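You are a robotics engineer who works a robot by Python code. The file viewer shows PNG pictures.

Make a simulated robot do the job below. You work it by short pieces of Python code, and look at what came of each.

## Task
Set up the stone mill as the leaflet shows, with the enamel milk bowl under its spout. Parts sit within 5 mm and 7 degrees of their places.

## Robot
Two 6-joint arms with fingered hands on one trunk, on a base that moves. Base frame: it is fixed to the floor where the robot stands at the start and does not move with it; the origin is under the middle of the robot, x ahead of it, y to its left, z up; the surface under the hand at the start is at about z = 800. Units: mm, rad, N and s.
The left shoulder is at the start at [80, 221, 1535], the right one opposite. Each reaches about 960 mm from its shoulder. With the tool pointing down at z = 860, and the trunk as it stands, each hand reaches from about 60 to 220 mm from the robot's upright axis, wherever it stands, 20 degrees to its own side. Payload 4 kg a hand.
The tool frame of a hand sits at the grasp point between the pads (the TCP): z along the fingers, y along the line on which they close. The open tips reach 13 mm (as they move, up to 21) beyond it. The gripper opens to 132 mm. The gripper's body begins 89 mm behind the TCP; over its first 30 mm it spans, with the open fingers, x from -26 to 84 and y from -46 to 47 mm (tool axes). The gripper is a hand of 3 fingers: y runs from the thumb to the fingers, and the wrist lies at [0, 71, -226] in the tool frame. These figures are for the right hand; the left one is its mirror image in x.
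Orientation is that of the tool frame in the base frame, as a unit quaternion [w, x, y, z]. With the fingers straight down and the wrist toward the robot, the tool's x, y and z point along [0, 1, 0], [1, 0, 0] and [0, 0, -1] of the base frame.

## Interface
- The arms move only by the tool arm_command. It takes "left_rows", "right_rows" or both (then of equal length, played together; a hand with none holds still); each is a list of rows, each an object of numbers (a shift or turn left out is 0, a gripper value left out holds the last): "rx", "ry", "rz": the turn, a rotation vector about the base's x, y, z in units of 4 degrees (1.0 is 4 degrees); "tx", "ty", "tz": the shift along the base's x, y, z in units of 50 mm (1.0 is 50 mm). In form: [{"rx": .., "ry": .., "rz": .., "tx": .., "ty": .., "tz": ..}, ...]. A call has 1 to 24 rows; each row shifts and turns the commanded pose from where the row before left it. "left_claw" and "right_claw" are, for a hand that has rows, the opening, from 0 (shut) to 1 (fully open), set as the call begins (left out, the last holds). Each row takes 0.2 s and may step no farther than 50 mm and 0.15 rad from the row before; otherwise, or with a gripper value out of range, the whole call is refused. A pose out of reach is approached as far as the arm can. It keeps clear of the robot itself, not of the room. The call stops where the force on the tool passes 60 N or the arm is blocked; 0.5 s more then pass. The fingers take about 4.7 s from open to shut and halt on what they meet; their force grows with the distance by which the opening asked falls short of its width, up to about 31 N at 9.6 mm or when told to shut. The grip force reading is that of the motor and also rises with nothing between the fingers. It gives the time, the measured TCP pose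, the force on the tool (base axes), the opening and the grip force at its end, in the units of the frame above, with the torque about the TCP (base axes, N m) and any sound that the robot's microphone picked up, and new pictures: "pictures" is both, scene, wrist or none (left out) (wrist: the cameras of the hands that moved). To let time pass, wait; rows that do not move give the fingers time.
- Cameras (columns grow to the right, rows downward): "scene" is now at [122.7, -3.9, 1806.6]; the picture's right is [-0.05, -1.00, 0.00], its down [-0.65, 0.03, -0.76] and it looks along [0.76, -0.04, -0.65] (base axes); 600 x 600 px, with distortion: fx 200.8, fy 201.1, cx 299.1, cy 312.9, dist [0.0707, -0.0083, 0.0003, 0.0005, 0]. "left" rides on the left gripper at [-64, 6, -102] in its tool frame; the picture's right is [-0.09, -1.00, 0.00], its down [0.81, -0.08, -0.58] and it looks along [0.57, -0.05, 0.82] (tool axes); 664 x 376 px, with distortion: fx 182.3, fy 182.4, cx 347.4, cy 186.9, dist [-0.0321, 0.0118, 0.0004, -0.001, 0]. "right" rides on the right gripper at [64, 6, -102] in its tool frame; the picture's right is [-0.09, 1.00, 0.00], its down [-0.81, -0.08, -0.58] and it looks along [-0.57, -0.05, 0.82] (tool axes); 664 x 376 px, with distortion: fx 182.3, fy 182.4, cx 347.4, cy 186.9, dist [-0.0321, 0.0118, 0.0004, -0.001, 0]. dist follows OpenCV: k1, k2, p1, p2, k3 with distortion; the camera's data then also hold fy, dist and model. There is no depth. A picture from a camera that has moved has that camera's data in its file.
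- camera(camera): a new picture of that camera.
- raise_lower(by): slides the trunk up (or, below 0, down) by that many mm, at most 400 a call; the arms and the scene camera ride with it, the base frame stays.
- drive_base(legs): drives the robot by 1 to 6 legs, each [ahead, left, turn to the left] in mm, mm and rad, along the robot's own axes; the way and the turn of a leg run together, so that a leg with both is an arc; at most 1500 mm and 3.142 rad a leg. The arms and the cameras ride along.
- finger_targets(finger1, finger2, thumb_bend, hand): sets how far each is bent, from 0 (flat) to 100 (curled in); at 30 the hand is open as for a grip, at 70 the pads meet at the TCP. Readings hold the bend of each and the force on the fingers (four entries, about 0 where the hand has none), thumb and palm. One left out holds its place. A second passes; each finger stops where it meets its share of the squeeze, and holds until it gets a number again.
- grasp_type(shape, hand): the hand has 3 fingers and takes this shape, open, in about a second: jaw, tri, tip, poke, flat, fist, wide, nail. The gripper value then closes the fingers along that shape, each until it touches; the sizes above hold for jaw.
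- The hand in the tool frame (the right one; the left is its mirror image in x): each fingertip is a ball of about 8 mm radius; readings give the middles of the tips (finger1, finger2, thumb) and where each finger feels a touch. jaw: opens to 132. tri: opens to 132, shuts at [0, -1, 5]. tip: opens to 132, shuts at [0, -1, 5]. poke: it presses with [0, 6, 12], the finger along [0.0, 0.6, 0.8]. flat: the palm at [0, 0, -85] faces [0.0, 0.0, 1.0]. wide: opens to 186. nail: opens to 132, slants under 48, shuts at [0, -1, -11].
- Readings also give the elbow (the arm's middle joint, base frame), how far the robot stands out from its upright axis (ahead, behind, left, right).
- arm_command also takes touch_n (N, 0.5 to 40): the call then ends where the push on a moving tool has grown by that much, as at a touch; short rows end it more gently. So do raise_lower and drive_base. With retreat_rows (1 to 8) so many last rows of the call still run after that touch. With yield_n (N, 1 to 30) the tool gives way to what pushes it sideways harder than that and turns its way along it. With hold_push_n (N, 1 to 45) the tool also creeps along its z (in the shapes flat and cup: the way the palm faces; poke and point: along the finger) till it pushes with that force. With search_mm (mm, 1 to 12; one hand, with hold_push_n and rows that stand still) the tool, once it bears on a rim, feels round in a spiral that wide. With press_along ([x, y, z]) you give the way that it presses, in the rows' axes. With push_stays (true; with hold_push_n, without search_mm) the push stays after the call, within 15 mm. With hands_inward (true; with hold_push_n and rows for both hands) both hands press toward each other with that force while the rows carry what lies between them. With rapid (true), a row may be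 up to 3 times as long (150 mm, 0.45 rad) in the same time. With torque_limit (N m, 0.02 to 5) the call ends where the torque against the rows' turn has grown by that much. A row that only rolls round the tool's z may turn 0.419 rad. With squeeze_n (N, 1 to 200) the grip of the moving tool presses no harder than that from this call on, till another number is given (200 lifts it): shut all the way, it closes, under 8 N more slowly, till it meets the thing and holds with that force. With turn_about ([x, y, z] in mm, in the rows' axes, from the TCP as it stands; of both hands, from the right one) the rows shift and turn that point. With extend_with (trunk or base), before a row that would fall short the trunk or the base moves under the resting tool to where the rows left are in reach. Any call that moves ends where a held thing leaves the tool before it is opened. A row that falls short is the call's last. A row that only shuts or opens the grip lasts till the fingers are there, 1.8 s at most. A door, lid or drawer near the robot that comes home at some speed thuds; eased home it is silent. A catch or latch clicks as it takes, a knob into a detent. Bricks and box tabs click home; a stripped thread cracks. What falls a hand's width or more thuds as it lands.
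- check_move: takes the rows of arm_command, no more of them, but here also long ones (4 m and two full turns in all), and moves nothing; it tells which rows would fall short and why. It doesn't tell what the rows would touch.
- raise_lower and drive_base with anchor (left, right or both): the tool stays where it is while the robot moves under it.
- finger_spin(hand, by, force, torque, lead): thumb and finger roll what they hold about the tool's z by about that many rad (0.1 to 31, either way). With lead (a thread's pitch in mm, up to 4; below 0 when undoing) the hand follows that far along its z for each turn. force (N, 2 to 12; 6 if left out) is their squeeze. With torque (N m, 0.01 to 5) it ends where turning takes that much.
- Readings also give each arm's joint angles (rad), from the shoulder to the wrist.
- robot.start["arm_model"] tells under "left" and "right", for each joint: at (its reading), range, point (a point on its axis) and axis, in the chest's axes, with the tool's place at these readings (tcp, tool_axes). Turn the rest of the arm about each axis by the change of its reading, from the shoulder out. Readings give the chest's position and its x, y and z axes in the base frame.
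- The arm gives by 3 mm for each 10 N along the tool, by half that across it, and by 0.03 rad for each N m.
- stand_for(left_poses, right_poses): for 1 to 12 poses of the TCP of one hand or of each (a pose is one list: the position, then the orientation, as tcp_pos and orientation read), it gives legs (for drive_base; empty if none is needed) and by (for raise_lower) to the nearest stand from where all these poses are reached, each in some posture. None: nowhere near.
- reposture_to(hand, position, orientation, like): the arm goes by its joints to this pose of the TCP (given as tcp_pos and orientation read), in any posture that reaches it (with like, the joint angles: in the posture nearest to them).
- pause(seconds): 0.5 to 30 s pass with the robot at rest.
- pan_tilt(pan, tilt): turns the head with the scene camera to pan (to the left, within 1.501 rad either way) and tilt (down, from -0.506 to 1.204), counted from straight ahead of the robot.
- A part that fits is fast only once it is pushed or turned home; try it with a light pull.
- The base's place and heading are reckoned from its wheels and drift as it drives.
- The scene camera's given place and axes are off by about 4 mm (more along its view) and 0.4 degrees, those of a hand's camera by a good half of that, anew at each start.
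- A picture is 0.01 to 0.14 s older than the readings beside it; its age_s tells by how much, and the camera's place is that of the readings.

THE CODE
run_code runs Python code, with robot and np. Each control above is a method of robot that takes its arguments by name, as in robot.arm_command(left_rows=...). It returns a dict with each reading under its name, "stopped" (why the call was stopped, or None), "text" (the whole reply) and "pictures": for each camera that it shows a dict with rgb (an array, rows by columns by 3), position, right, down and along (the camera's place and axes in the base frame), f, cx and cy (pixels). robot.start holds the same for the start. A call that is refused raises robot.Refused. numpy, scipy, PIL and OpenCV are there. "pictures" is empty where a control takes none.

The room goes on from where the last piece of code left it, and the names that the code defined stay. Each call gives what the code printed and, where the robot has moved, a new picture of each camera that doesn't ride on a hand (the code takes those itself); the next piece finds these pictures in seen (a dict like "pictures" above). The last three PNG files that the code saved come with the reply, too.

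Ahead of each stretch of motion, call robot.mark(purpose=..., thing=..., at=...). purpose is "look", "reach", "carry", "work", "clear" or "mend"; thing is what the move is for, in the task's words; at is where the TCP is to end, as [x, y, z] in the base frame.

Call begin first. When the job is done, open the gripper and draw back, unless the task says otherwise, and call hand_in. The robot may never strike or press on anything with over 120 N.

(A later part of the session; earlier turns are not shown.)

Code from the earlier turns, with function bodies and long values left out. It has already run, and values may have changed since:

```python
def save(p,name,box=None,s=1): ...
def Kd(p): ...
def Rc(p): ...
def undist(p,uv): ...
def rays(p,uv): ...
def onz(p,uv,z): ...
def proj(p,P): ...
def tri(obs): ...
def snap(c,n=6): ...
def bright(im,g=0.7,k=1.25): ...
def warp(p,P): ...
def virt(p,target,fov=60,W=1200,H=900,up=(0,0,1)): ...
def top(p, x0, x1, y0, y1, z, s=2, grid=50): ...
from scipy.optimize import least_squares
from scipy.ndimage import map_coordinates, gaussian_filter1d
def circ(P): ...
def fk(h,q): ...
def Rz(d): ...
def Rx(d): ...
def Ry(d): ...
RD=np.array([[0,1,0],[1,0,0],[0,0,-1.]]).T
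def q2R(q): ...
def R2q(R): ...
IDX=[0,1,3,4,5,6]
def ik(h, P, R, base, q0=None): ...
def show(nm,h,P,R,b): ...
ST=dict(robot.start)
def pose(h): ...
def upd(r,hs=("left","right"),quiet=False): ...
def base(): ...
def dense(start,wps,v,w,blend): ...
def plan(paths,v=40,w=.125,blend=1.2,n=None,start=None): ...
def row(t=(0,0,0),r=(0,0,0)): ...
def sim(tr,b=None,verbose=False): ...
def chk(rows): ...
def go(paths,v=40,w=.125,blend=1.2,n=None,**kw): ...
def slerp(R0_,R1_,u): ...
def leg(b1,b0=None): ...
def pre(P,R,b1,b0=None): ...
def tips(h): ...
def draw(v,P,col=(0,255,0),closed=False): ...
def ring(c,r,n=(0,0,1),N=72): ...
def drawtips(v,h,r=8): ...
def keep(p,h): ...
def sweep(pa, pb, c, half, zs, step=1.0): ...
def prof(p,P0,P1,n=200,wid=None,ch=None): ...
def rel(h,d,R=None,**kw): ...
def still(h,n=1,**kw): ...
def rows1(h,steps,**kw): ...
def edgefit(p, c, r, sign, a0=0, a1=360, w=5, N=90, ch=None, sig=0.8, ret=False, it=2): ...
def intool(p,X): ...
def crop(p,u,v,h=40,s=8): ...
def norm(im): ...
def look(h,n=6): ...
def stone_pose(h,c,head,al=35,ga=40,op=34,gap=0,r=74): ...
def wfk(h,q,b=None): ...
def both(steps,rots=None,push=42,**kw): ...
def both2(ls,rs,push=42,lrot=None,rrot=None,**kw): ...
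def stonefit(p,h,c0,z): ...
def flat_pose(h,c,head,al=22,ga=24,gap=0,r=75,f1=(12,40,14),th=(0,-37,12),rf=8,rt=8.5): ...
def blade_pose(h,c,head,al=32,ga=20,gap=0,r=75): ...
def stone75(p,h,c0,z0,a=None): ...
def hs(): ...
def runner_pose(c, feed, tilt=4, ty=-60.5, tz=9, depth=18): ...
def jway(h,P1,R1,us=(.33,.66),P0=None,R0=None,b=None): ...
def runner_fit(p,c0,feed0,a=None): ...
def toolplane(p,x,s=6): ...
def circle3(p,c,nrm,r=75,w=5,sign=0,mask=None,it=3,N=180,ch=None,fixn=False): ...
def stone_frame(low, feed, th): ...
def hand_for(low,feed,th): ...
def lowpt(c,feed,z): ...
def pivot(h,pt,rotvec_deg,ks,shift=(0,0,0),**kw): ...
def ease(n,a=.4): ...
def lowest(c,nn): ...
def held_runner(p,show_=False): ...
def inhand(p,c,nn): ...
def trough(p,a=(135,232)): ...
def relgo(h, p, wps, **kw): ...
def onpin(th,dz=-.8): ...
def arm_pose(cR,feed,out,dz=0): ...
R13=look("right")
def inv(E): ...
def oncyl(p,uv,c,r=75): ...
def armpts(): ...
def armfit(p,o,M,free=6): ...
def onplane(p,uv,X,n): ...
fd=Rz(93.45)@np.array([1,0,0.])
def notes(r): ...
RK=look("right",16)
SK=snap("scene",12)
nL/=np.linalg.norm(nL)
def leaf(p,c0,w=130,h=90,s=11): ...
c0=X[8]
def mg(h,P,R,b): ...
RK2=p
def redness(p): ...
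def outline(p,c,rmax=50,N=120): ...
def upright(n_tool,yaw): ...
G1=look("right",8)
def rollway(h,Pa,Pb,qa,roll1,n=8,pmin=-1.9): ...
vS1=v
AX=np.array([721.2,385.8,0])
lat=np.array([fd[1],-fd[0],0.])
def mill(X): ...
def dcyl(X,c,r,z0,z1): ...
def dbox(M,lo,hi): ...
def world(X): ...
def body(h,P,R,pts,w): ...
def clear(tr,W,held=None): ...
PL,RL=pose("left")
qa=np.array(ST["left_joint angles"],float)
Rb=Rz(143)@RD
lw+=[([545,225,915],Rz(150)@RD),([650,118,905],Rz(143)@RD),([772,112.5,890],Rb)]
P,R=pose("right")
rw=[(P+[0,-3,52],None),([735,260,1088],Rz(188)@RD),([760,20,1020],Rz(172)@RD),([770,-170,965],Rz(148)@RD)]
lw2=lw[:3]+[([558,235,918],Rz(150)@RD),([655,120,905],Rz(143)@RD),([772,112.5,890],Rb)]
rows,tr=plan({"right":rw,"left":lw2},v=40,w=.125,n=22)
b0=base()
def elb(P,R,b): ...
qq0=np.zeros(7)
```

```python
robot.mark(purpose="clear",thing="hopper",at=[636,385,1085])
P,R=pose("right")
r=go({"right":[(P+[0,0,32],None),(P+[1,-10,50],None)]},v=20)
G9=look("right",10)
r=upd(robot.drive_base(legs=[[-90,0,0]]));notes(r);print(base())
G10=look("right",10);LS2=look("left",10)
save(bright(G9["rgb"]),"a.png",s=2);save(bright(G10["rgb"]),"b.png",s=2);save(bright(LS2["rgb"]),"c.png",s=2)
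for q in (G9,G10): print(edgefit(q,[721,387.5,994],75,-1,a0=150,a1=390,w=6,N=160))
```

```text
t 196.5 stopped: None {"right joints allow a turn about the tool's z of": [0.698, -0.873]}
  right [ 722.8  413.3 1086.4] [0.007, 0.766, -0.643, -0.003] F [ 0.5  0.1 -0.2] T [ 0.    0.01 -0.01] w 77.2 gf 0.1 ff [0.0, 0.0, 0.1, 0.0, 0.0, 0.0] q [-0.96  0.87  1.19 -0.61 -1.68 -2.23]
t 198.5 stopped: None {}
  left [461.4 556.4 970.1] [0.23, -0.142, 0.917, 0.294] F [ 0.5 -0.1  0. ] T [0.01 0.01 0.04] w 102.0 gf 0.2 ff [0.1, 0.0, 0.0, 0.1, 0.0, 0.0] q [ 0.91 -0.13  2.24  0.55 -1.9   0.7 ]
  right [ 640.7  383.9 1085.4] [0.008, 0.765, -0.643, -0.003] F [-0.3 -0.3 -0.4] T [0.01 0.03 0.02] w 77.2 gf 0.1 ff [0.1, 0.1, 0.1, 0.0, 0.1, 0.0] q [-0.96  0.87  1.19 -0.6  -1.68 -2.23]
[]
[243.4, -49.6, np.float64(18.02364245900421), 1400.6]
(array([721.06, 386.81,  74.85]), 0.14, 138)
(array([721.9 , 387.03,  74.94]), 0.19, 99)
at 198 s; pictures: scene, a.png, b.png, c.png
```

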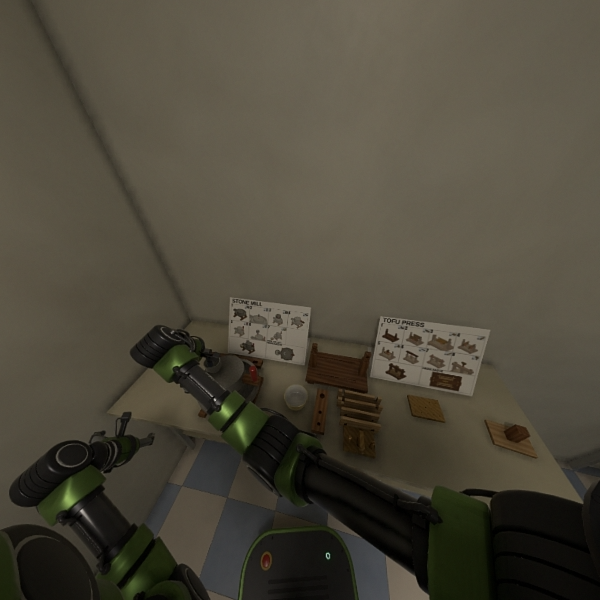

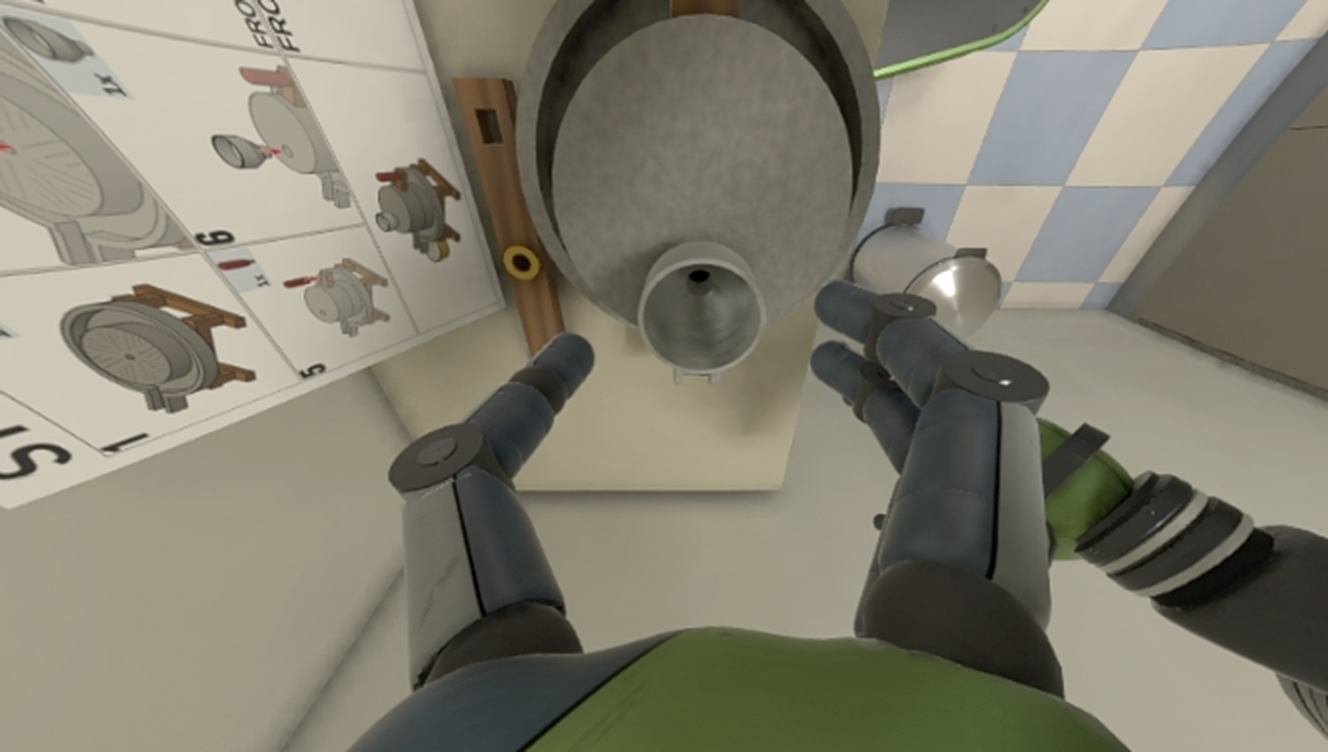

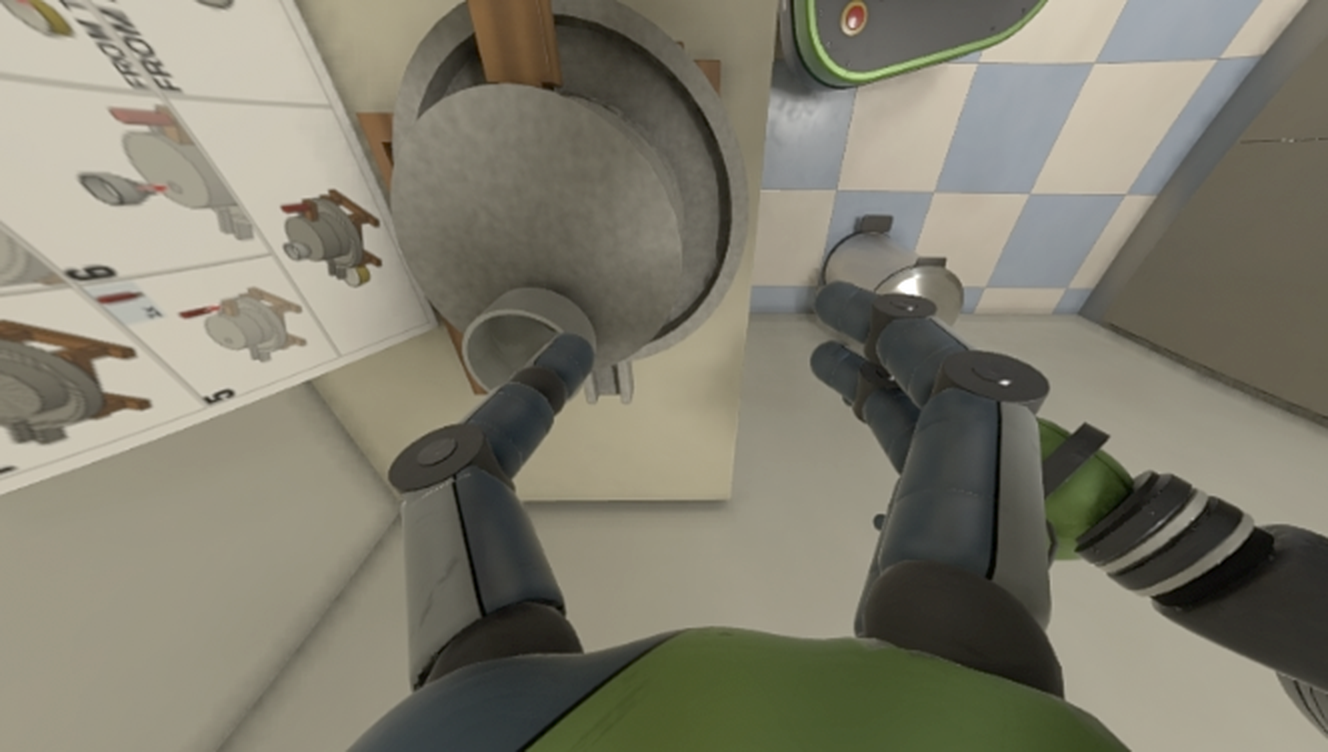

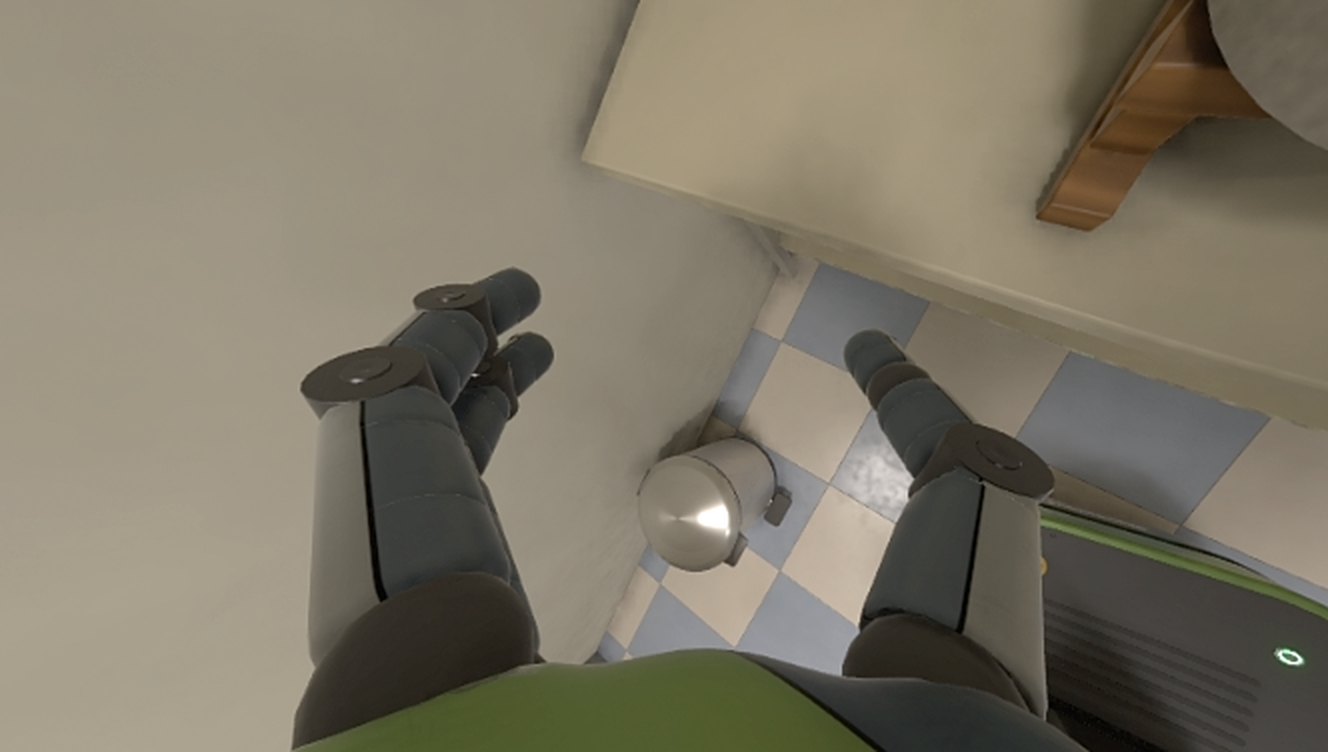

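```python
AX=np.array([721.8,385.8,0])
PL,RL=pose("left");qa=np.array(ST["left_joint angles"],float)
lw=rollway("left",PL,[512,400,935],qa,1.9,n=3)
lw2=lw+[([558,235,918],Rz(148)@RD),([655,120,905],Rz(143)@RD),([772.5,112.5,890],Rb)]
P,R=pose("right")
rw=[([650,240,1086],Rz(188)@RD),([675,0,1020],Rz(172)@RD),([685,-195,965],Rz(148)@RD)]
rows,tr=plan({"right":rw,"left":lw2},v=40,w=.125,n=22)
for h in tr: print(max(np.linalg.norm([x["rx"],x["ry"],x["rz"]])*np.radians(4) for x in rows[h+"_rows"]),max(np.linalg.norm([x["tx"],x["ty"],x["tz"]])*50 for x in rows[h+"_rows"]))
clear(tr,{"left":118,"right":77});chk(rows)
```

```text
[ 0.85 -0.15  2.25  0.72 -1.9   1.1 ] [478. 504. 958.] [ 0.31  0.44 -0.84] 126
[ 0.75 -0.15  2.25  0.78 -1.9   1.5 ] [495. 452. 946.] [ 0.22  0.24 -0.95] 134
[ 0.59 -0.11  2.2   0.76 -1.9   1.9 ] [512. 400. 935.] [ 0.05  0.04 -1.  ] 143
0.06045140983771404 29.27539370589803
0.11546822904685372 37.11197644980664
right err 0.0 margin 0.07 [-0.   -0.25  2.43 -0.52 -1.68 -2.46] {'hopper': (30, 0, 20), 'handle': (32, 5, 20)}
left err 0.0 margin 0.08 [-0.38  0.24  1.66  0.37 -1.3   2.58] {'trough': (29, 10, 20), 'handle': (50, 17, 37), 'crank': (56, 17, 32), 'stand': (47, 12, 20), 'press': (47, 22, 20)}
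arms [106, 111, 122, 139, 157, 166, 173, 182, 193, 197, 195, 187, 178, 169, 158, 146, 136, 129, 130, 142, 165, 187, 198]
every row is in reach
left fingertips at the last pose, as now bent (base frame): [[732.0, 157.0, 885.0], [719.0, 137.0, 884.0], [820.0, 75.0, 886.0]]
right fingertips at the last pose, as now bent (base frame): [[637.0, -180.0, 961.0], [649.0, -160.0, 961.0], [724.0, -220.0, 962.0]]
at 198 s; pictures: scene
```

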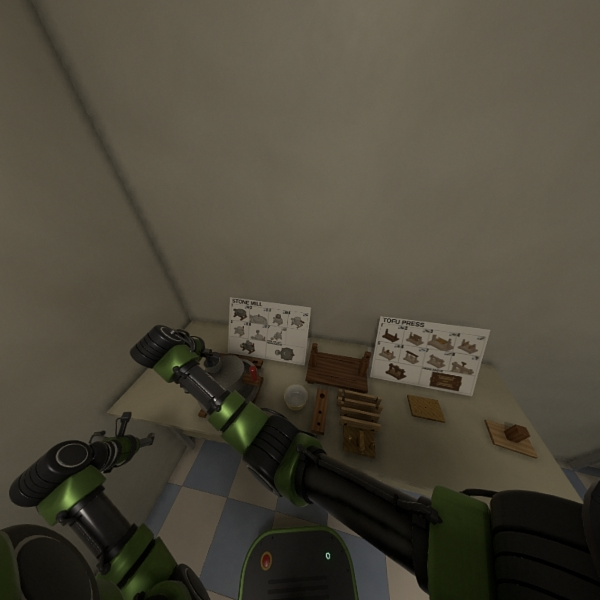

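```python
S2=snap("scene",12)
a=virt(S2,[680,-130,850],24,800,800);b_=virt(SK,[680,-130,850],24,800,800)
for v in (a,b_):
    draw(v,np.array([[660,-115,801],[660,-115,900]]),(0,255,0))
save(np.hstack([a["rgb"],b_["rgb"]]),"a.png")
```

```text
at 198 s; pictures: a.png
```

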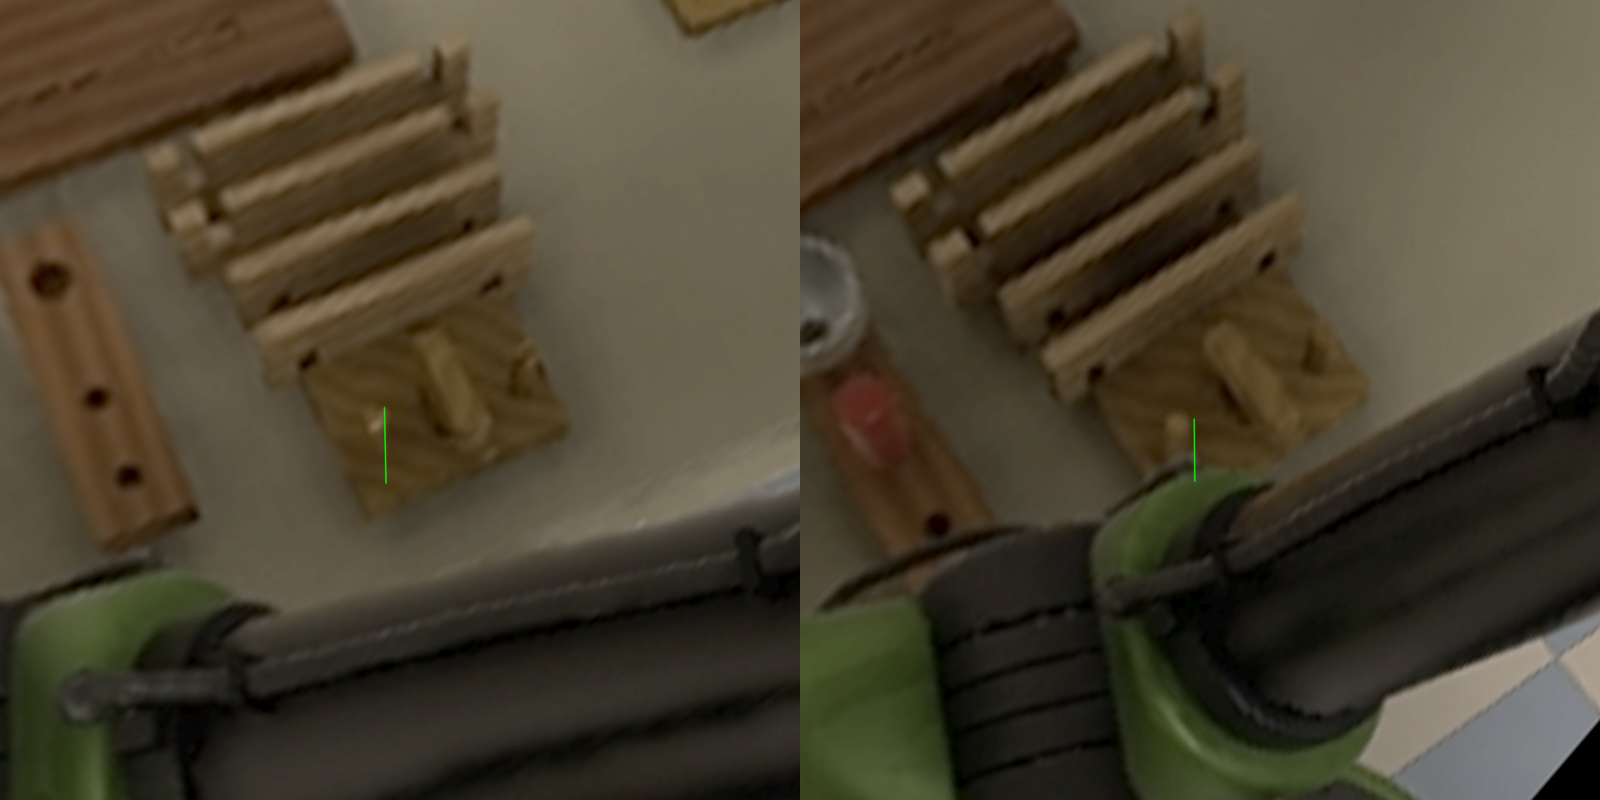

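```python
robot.mark(purpose="reach",thing="enamel milk bowl",at=[772,112,845])
r=upd(robot.arm_command(**rows,left_claw=118/132));notes(r)
B1=look("left",12);print(B1["tcp"][0],ST["left_fingertips"])
save(bright(B1["rgb"]),"a.png",s=2)
save(top(B1,700,840,40,180,852,s=6,grid=10),"b.png")
print(edgefit(B1,[772,112.5,852],48,1,w=4,ch=(.5,.5,-1)))
```

```text
t 204.3 stopped: None {"left joints allow a turn about the tool's z of": [1.396, -0.349], "right joints allow a turn about the tool's z of": [0.524, -0.524]}
  left [772.  111.8 888.9] [-0.001, -0.447, 0.895, 0.002] F [0.2 0.9 0.4] T [-0.01  0.   -0.01] w 117.1 gf 0.0 ff [0.0, 0.1, 0.0, 0.0, 0.0, 0.0] q [-0.39  0.24  1.64  0.37 -1.29  2.58]
  right [ 683.3 -195.2  965.6] [-0.001, -0.486, 0.874, 0.001] F [0.  0.4 1. ] T [-0.02 -0.02 -0.01] w 77.2 gf 0.0 ff [0.0, 0.0, 0.0, 0.1, 0.0, 0.1] q [ 0.   -0.26  2.43 -0.52 -1.67 -2.46]
[]
[772.51 111.58 889.21] [[-12.8, 67.2, 4.6], [12.4, 66.8, 4.2], [-0.3, -68.0, 4.2]]
(array([774.43, 113.15,  47.49]), 0.15, 90)
at 204 s; pictures: scene, a.png, b.png
```

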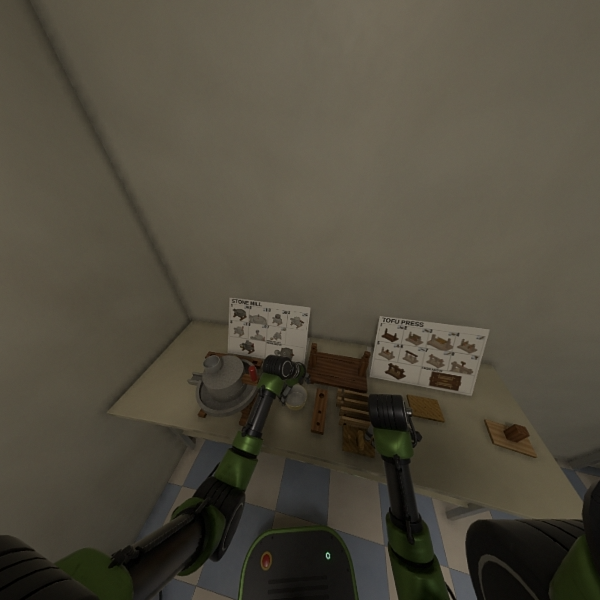

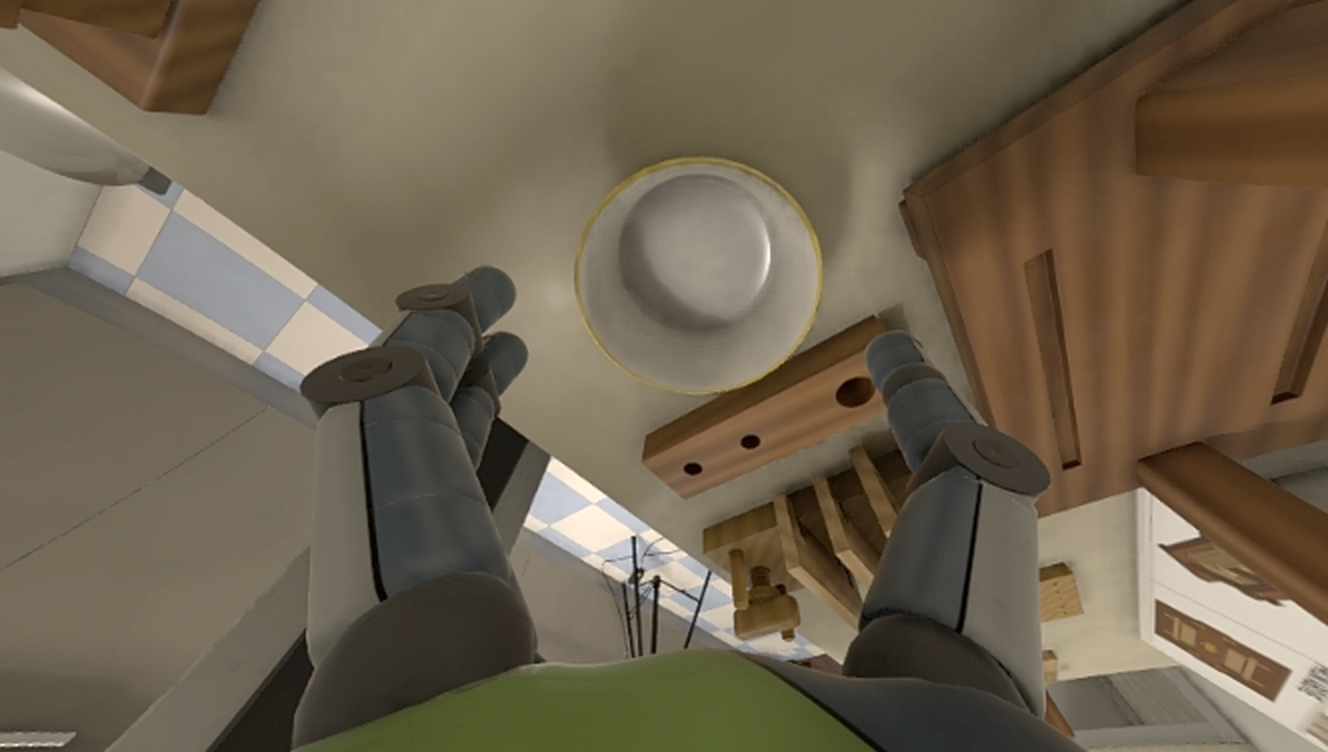

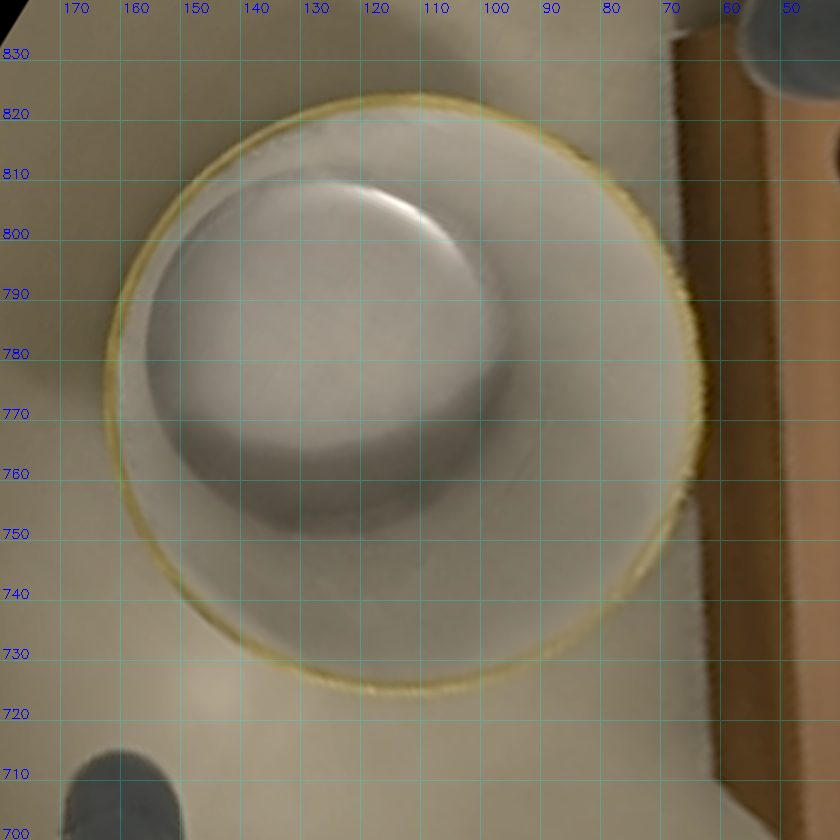

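```python
print("press corner",tri([(B1,(452.5,95.5)),(G1,(373.5,210))]),onz(B1,(452.5,95.5),835))
Pg=np.array([774.4,113.15,845])-1.0*Rb[:,1]
print("thumb",Pg-66*Rb[:,1])
```

```text
press corner (array([868.3 ,  97.54, 824.12]), [1.0, 1.0]) [863.17 102.16 835.  ]
thumb [827.91  72.83 845.  ]
at 204 s; pictures: none, as the robot has not moved
```

```python
r=relgo("left",B1,[(Pg+[0,0,25],Rb),(Pg,Rb)],v=17,left_claw=112/132)
B2=look("left",10);x=edgefit(B2,[774,113,852],47.5,1,w=3,ch=(.5,.5,-1));o=intool(B2,[*x[0][:2],852]);print(x,o)
d=B2["tcp"][1]@np.array([o[0],o[1]-1.2,0]);print(d)
if np.linalg.norm(d)<4:
    r=rows1("left",[d,[0,0,0],[0,0,0],[0,0,0]],left_claw=0,squeeze_n=20)
B3=look("left",10);print(ST["left_fingertips"])
def bowlfit(p,c,n):
    q=dict(p);im=p["rgb"].astype(float);y=(im[...,0]+im[...,1])/2-im[...,2];q["rgb"]=np.stack([y]*3,-1)
    return circle3(q,c,n,r=47.5,w=4,sign=1)
for q in (B1,B2,B3): c=bowlfit(q,[774,113,852],[0,0,1.]);print(c,intool(q,c[0]))
save(bright(B3["rgb"]),"a.png",s=2)
```

```text
t 205.7 stopped: None {"left joints allow a turn about the tool's z of": [1.571, -0.349]}
  left [774.9 112.  847.1] [-0.001, -0.447, 0.895, 0.002] F [ 0.  -0.6 -0.5] T [ 0.01  0.   -0.01] w 112.7 gf 0.0 ff [0.0, 0.0, 0.0, 0.0, 0.1, 0.0] q [-0.38  0.23  1.53  0.39 -1.18  2.52]
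(array([774.66, 111.42,  47.52]), 0.17, 90) [ 0.38  0.13 -5.07]
[ 0.63 -0.94 -0.  ]
t 207.1 stopped: None {'left_mean force': [0.07, -0.11, 0.14], 'left_touch': [[-11.6, 46.0, 3.6], [9.8, 47.7, 4.4], [-0.3, -47.3, -6.1]], 'right_mean force': [0.3, -0.26, 0.05], "left joints allow a turn about the tool's z of": [1.571, -0.349]}
  left [774.4 111.1 845.9] [-0.001, -0.447, 0.895, 0.002] F [ 0.   0.  -0.2] T [-0.02 -0.01  0.  ] w 89.6 gf 19.8 ff [5.2, 5.0, 0.1, 0.1, 9.8, 0.0] q [-0.39  0.23  1.53  0.39 -1.18  2.52]
[[-11.6, 51.3, 5.1], [11.9, 52.2, 5.5], [0.0, -54.5, 3.8]]
(array([774.62, 113.08, 852.39]), array([ 0.01, -0.01,  1.  ]), 0.11, 180) [-2.44 -0.96 36.82]
(array([774.86, 111.42, 852.39]), array([ 0.  , -0.01,  1.  ]), 0.11, 180) [ 0.26 -0.03 -5.46]
(array([775.99, 111.25, 852.31]), array([ 0.  , -0.01,  1.  ]), 0.12, 174) [-0.53 -0.96 -6.82]
at 207 s; pictures: scene, a.png
```

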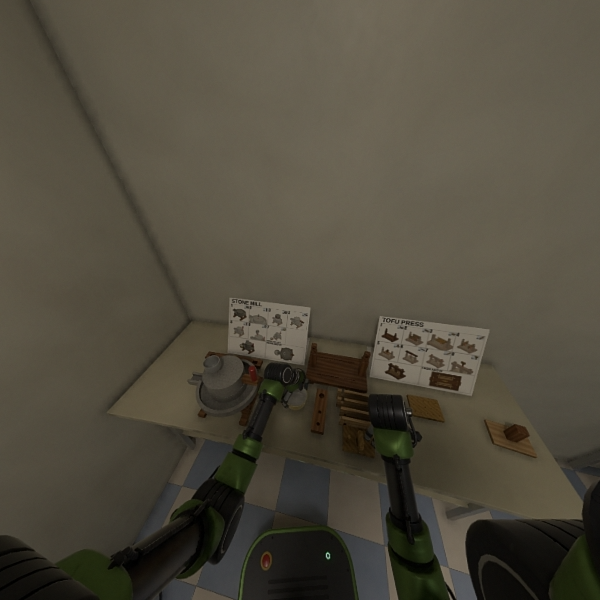

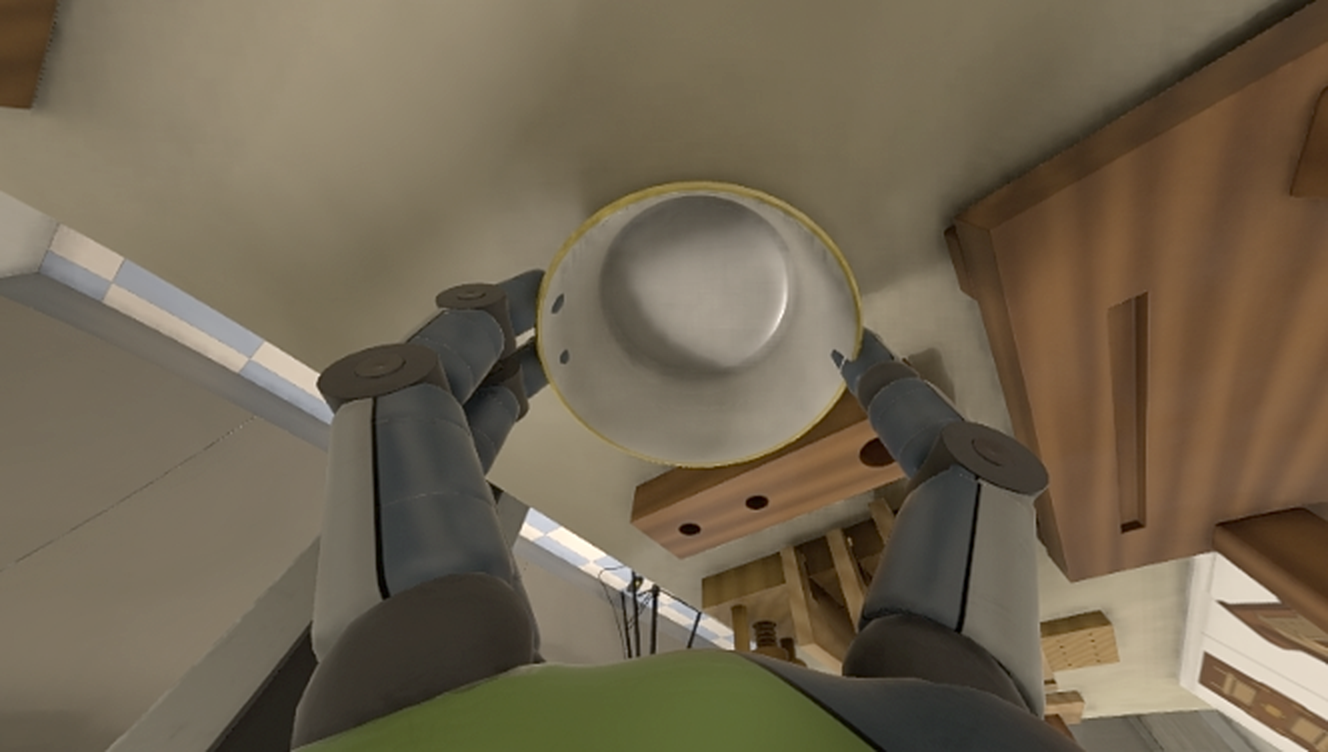

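```python
robot.mark(purpose="carry",thing="enamel milk bowl",at=[711,566,845])
P,R=pose("left")
r=go({"left":[(P+[-2,0,18],None),(P+[-25,0,38],None)]},v=11,squeeze_n=28)
B4=look("left",10);print(ST["left_fingertips"]);P,R=B4["tcp"]
c=bowlfit(B4,P+R@np.array([-.5,-1,-6.8]),[0,0,1.]);bC=intool(B4,c[0]);bN=R.T@c[1];print(c,bC,bN)
save(bright(B4["rgb"]),"a.png",s=2)
```

```text
t 209.0 stopped: None {'left_touch': [[-11.4, 46.9, 4.2], [10.3, 47.1, 4.9], [-1.4, -47.1, -4.2]], "left joints allow a turn about the tool's z of": [1.222, -0.349]}
  left [749.8 111.9 884.5] [-0.001, -0.447, 0.895, 0.002] F [ 0.5 -0.4 -1. ] T [-0.02  0.01 -0.02] w 86.2 gf 28.2 ff [14.0, 13.9, 0.0, 0.1, 27.1, 0.1] q [-0.39  0.18  1.71  0.37 -1.29  2.58]
[[-11.6, 51.3, 5.1], [11.9, 52.2, 5.5], [-1.0, -51.1, 3.5]]
(array([750.93, 112.74, 891.26]), array([-0.01, -0.  ,  1.  ]), 0.15, 168) [-0.76  0.71 -7.6 ] [ 0.    0.01 -1.  ]
at 209 s; pictures: scene, a.png
```

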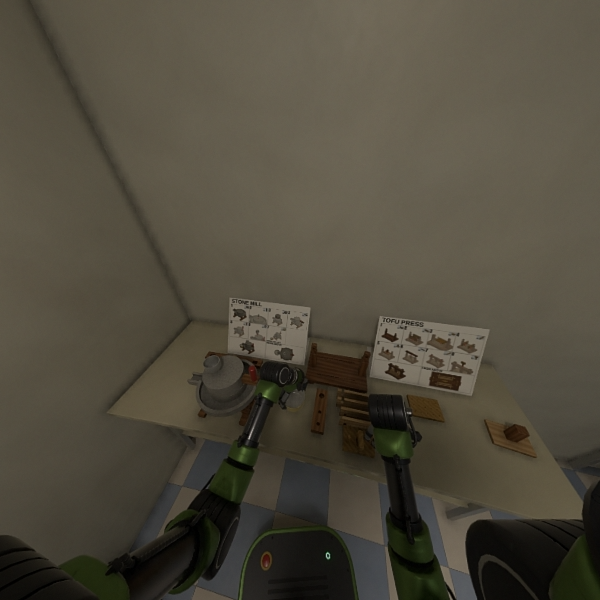

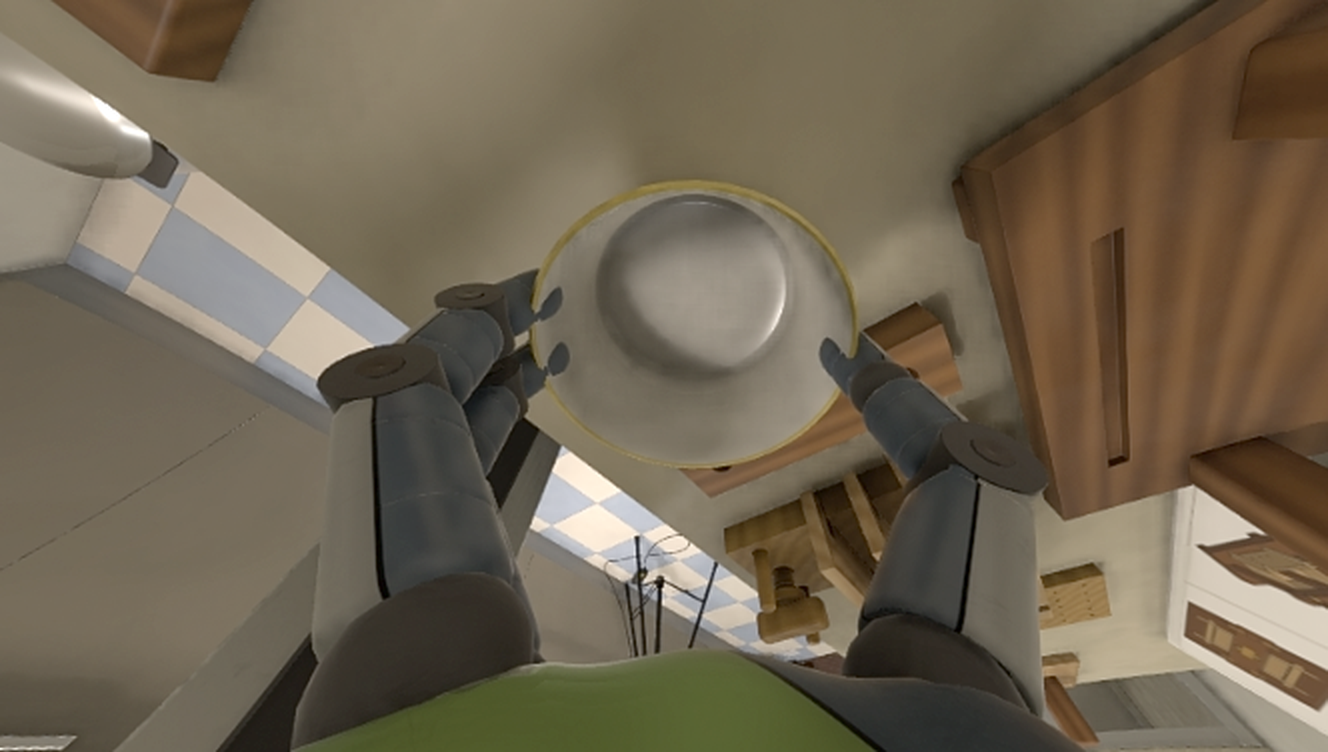

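```python
def darkcirc(I,c,rx,a0,a1,w=22,ky=1.0):
    t=np.radians(np.linspace(a0,a1,120));rr=np.arange(rx-w,rx+w,.5)
    U=c[0]+np.outer(np.cos(t),rr);V=c[1]+ky*np.outer(np.sin(t),rr)
    G=gaussian_filter1d(map_coordinates(I,[V,U],order=1),8,axis=1,order=2,mode="nearest");j=G.argmax(1)
    E=np.c_[U[np.arange(120),j],V[np.arange(120),j]]
    f=least_squares(lambda x:(np.hypot((E[:,0]-x[0])/x[2],(E[:,1]-x[1])/x[3])-1)*rx,[*c,rx,rx*ky],loss="cauchy",f_scale=1);return f.x.round(1)
for nm,q in (("RK",RK),("RK2",RK2),("R13",R13)):
    I=leaf(q,c0).astype(float).mean(2)
    ru=darkcirc(I,(826,499),231,20,340,ky=1.03);ti=darkcirc(I,(826,499),336,15,345,w=18,ky=1.02);bo=darkcirc(I,(267,498),150,35,325,ky=1.02);ho=darkcirc(I,(715,497),88,0,360)
    s=ru[2]/75;row_=gaussian_filter1d(I[470:525].mean(0),3,order=1);tip=270+row_[270:310].argmin()
    print(nm,"runner",ru,"trough",ti,"bowl",bo,"hopper",ho,"| mm: trough r",round(ti[2]/s,1),"bowl",round((ru[0]-bo[0])/s,1),"bowl r",round(bo[2]/s,1),"tip",round((ru[0]-tip)/s,1),"hopper",round((ru[0]-ho[0])/s,1),round(ho[2]/s,1))
held=np.vstack([ring(bC,50,N=24),ring(bC+[0,0,25],47,N=24),ring(bC+[0,0,51],44,N=24)])
Rt=upright(bN,183.5);Pp=AX+240*fd+[0,0,856]
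wp=[([645,128,900],upright(bN,143)),([550,240,922],upright(bN,148)),([508,390,925],upright(bN,156)),([555,550,900],upright(bN,168)),([635,622,872],upright(bN,179)),(Pp,Rt)]
rows,tr=plan({"left":wp},v=34,w=.1,n=24)
print(max(np.linalg.norm([x["tx"],x["ty"],x["tz"]])*50 for x in rows["left_rows"]))
clear(tr,{"left":90},held);chk(rows)
```

```text
RK runner [825.6 498.4 232.7 234.4] trough [825.2 498.7 338.1 340. ] bowl [270.8 496.6 151.4 149.1] hopper [713.  498.   87.2  88.3] | mm: trough r 109.0 bowl 178.8 bowl r 48.8 tip 174.2 hopper 36.3 28.1
RK2 runner [820.5 510.  233.3 235.1] trough [820.7 509.2 338.4 340.5] bowl [265.3 507.7 151.4 150.2] hopper [708.2 509.2  88.   88.5] | mm: trough r 108.8 bowl 178.5 bowl r 48.7 tip 174.1 hopper 36.1 28.3
R13 runner [826.6 495.1 234.7 234.5] trough [826.5 494.6 339.9 340. ] bowl [268.2 493.8 147.2 147.7] hopper [713.5 494.1  88.3  89.5] | mm: trough r 108.6 bowl 178.4 bowl r 47.0 tip 173.4 hopper 36.1 28.2
34.17294212309953
left err 0.0 margin 0.22 [ 0.53  0.58  1.03  0.52 -1.15  2.25] {'runner': (56, 15, 21), 'trough': (21, 15, 22), 'handle': (51, 4, 37), 'crank': (53, 4, 32), 'spout': (18, 23, 44), 'stand': (28, 16, 20), 'rack': (42, 0, 114)}
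every row is in reach
left fingertips at the last pose, as now bent (base frame): [[655.0, 634.0, 851.0], [657.0, 610.0, 851.0], [759.0, 628.0, 852.0]]
at 209 s; pictures: scene
```

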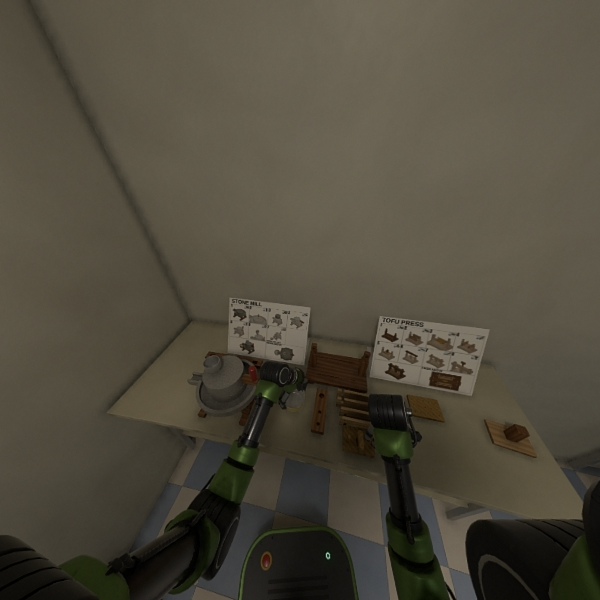

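```python
r=upd(robot.arm_command(**rows),("left",));notes(r)
B5=look("left",12);P,R=B5["tcp"];print(P,mill(P))
c=bowlfit(B5,P+R@bC,[0,0,1.]);print(c,intool(B5,c[0]))
save(bright(B5["rgb"]),"a.png",s=2)
v=virt(B5,[712,540,890],70,1400,1000);vB5=v;save(v,"b.png")
```

```text
t 215.0 stopped: None {'left_touch': [[-11.4, 46.8, 3.6], [9.3, 46.8, 3.7], [-0.7, -47.0, -2.4]], "left joints allow a turn about the tool's z of": [0.873, -0.524]}
  left [708.9 626.6 854.3] [0.003, 0.726, -0.688, 0.001] F [-0.2  0.3 -0.8] T [-0.01  0.01 -0.01] w 86.1 gf 27.9 ff [13.9, 13.9, 0.0, 0.0, 26.9, 0.0] q [ 0.53  0.58  1.02  0.53 -1.13  2.24]
[]
[709.51 625.86 854.17] [[240.36   2.18 854.17]]
(array([708.67, 626.56, 861.66]), array([-0.01,  0.  ,  1.  ]), 0.14, 166) [-0.7   0.83 -7.49]
at 215 s; pictures: scene, a.png, b.png
```

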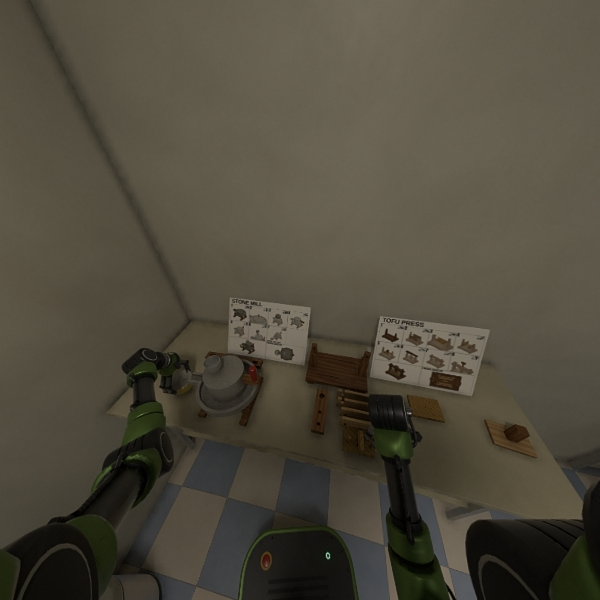

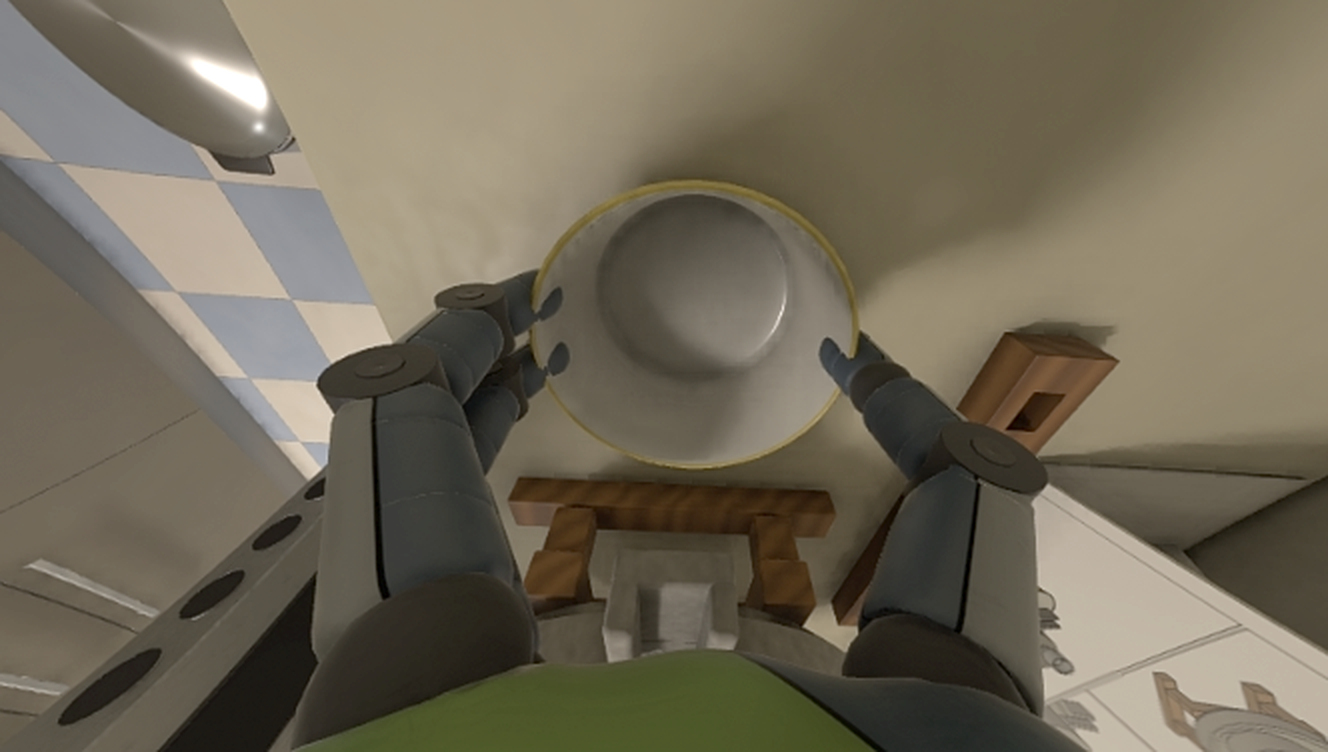

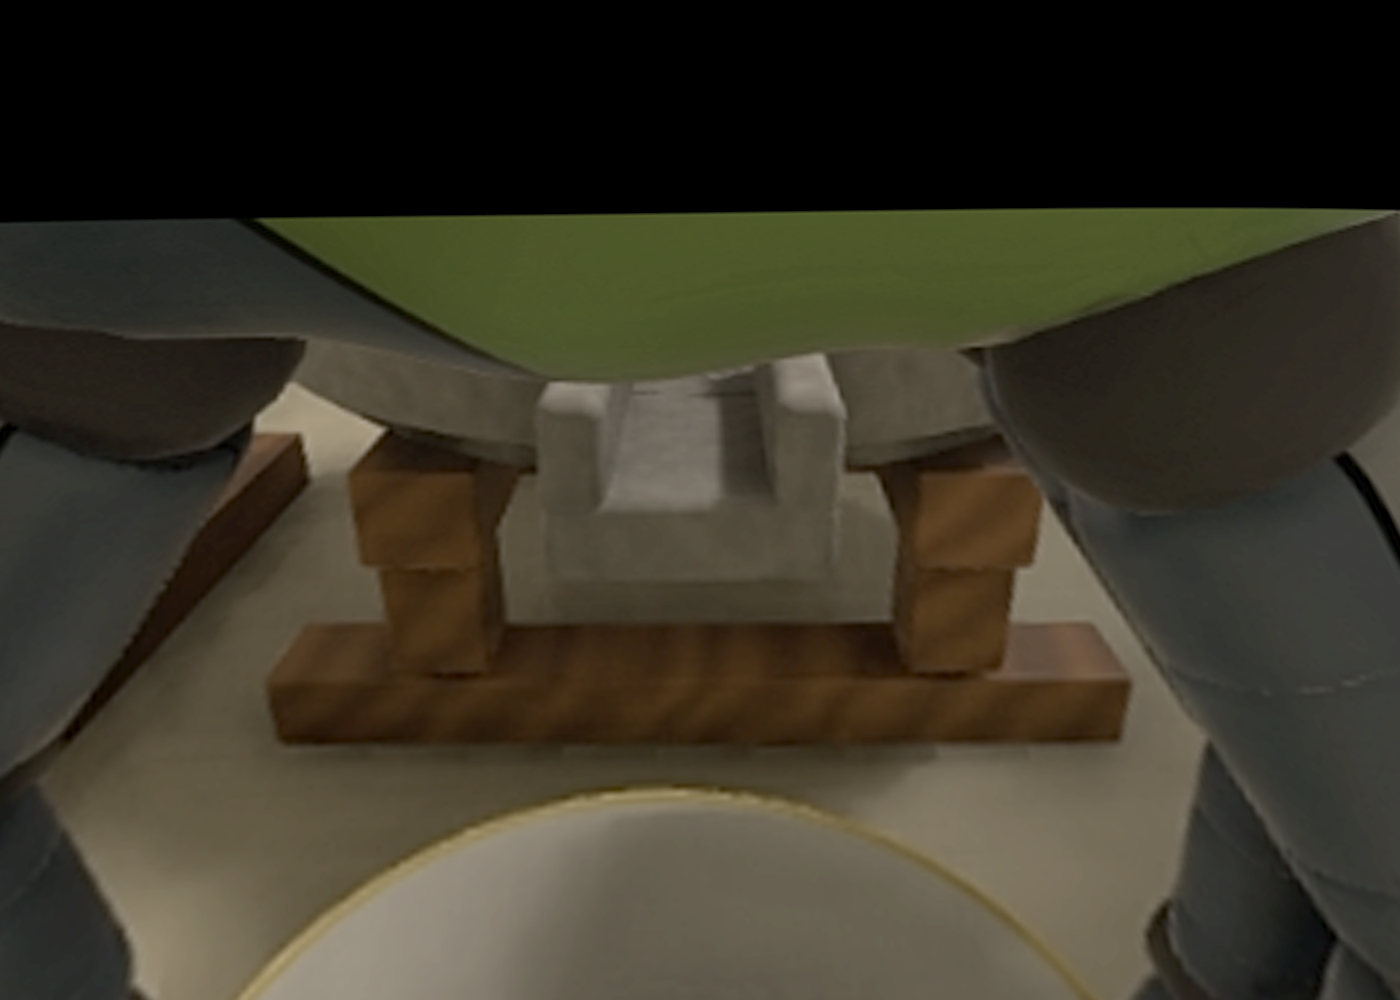

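```python
F=onz(vB5,np.array([(283,743),(1122,741)],float),801);print("foot",mill(F),np.linalg.norm(F[0]-F[1]),mill(F.mean(0)))
for t in (168,171,174):
    print(t,mill(onplane(vB5,np.array([(539,418),(845,416),(600,509),(776,506),(552,580),(832,578)],float),AX+t*fd,fd)).round(1).tolist())
print(mill(B5["position"]))
v=virt(G10,[712,550,905],22,900,900);vG=v;save(v,"a.png")
I=leaf(RK,c0).astype(float).mean(2)
for r0,r1 in ((178,215),(785,820)):
    g=gaussian_filter1d(I[r0:r1].mean(0),3,order=1);print("foot faces",(825.6-(480+g[480:540].argmin()))/3.103,(1110+g[1110:1170].argmax()-825.6)/3.103)
g=gaussian_filter1d(I[:,520:570].mean(1),3,order=1);print("foot length",((800+g[800:850].argmax())-(140+g[140:190].argmin()))/3.125)
g=gaussian_filter1d(I[:,300:350].mean(1),3,order=1);print("spout width",((550+g[550:590].argmax())-(410+g[410:445].argmin()))/3.125)
g=gaussian_filter1d(I[:,800:850].mean(1),3,order=1);print("trough dia",((865+g[865:900].argmax())-(95+g[95:130].argmin()))/3.125)
g=gaussian_filter1d(I[:,255:285].mean(1),3,order=1);print("bowl dia",((645+g[645:680].argmax())-(320+g[320:350].argmin()))/3.125)
g=gaussian_filter1d(I[485:510].mean(0),3,order=1);print("bowl outer edge",(825.6-(95+g[95:125].argmin()))/3.103)
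```

```text
foot [[ 103.66  103.01  801.  ]
 [  99.52 -103.82  801.  ]] 206.87159100964982 [[101.59  -0.41 801.  ]]
168 [[168.0, 22.2, 908.6], [168.0, -21.2, 909.2], [168.0, 14.1, 894.5], [168.0, -11.9, 895.1], [168.0, 21.9, 882.5], [168.0, -20.8, 883.2]]
171 [[171.0, 21.6, 909.7], [171.0, -20.8, 910.2], [171.0, 13.7, 895.8], [171.0, -11.7, 896.5], [171.0, 21.4, 884.1], [171.0, -20.4, 884.8]]
174 [[174.0, 21.1, 910.8], [174.0, -20.4, 911.3], [174.0, 13.3, 897.2], [174.0, -11.5, 897.9], [174.0, 20.8, 885.7], [174.0, -20.0, 886.4]]
[[302.28  -2.9  956.04]]
foot faces 102.35256203673865 102.28810828230743
foot faces 102.99709958105059 101.96583951015145
foot length 210.88
spout width 47.36
trough dia 245.44
bowl dia 101.12
bowl outer edge 229.97099581050597
at 215 s; pictures: a.png
```

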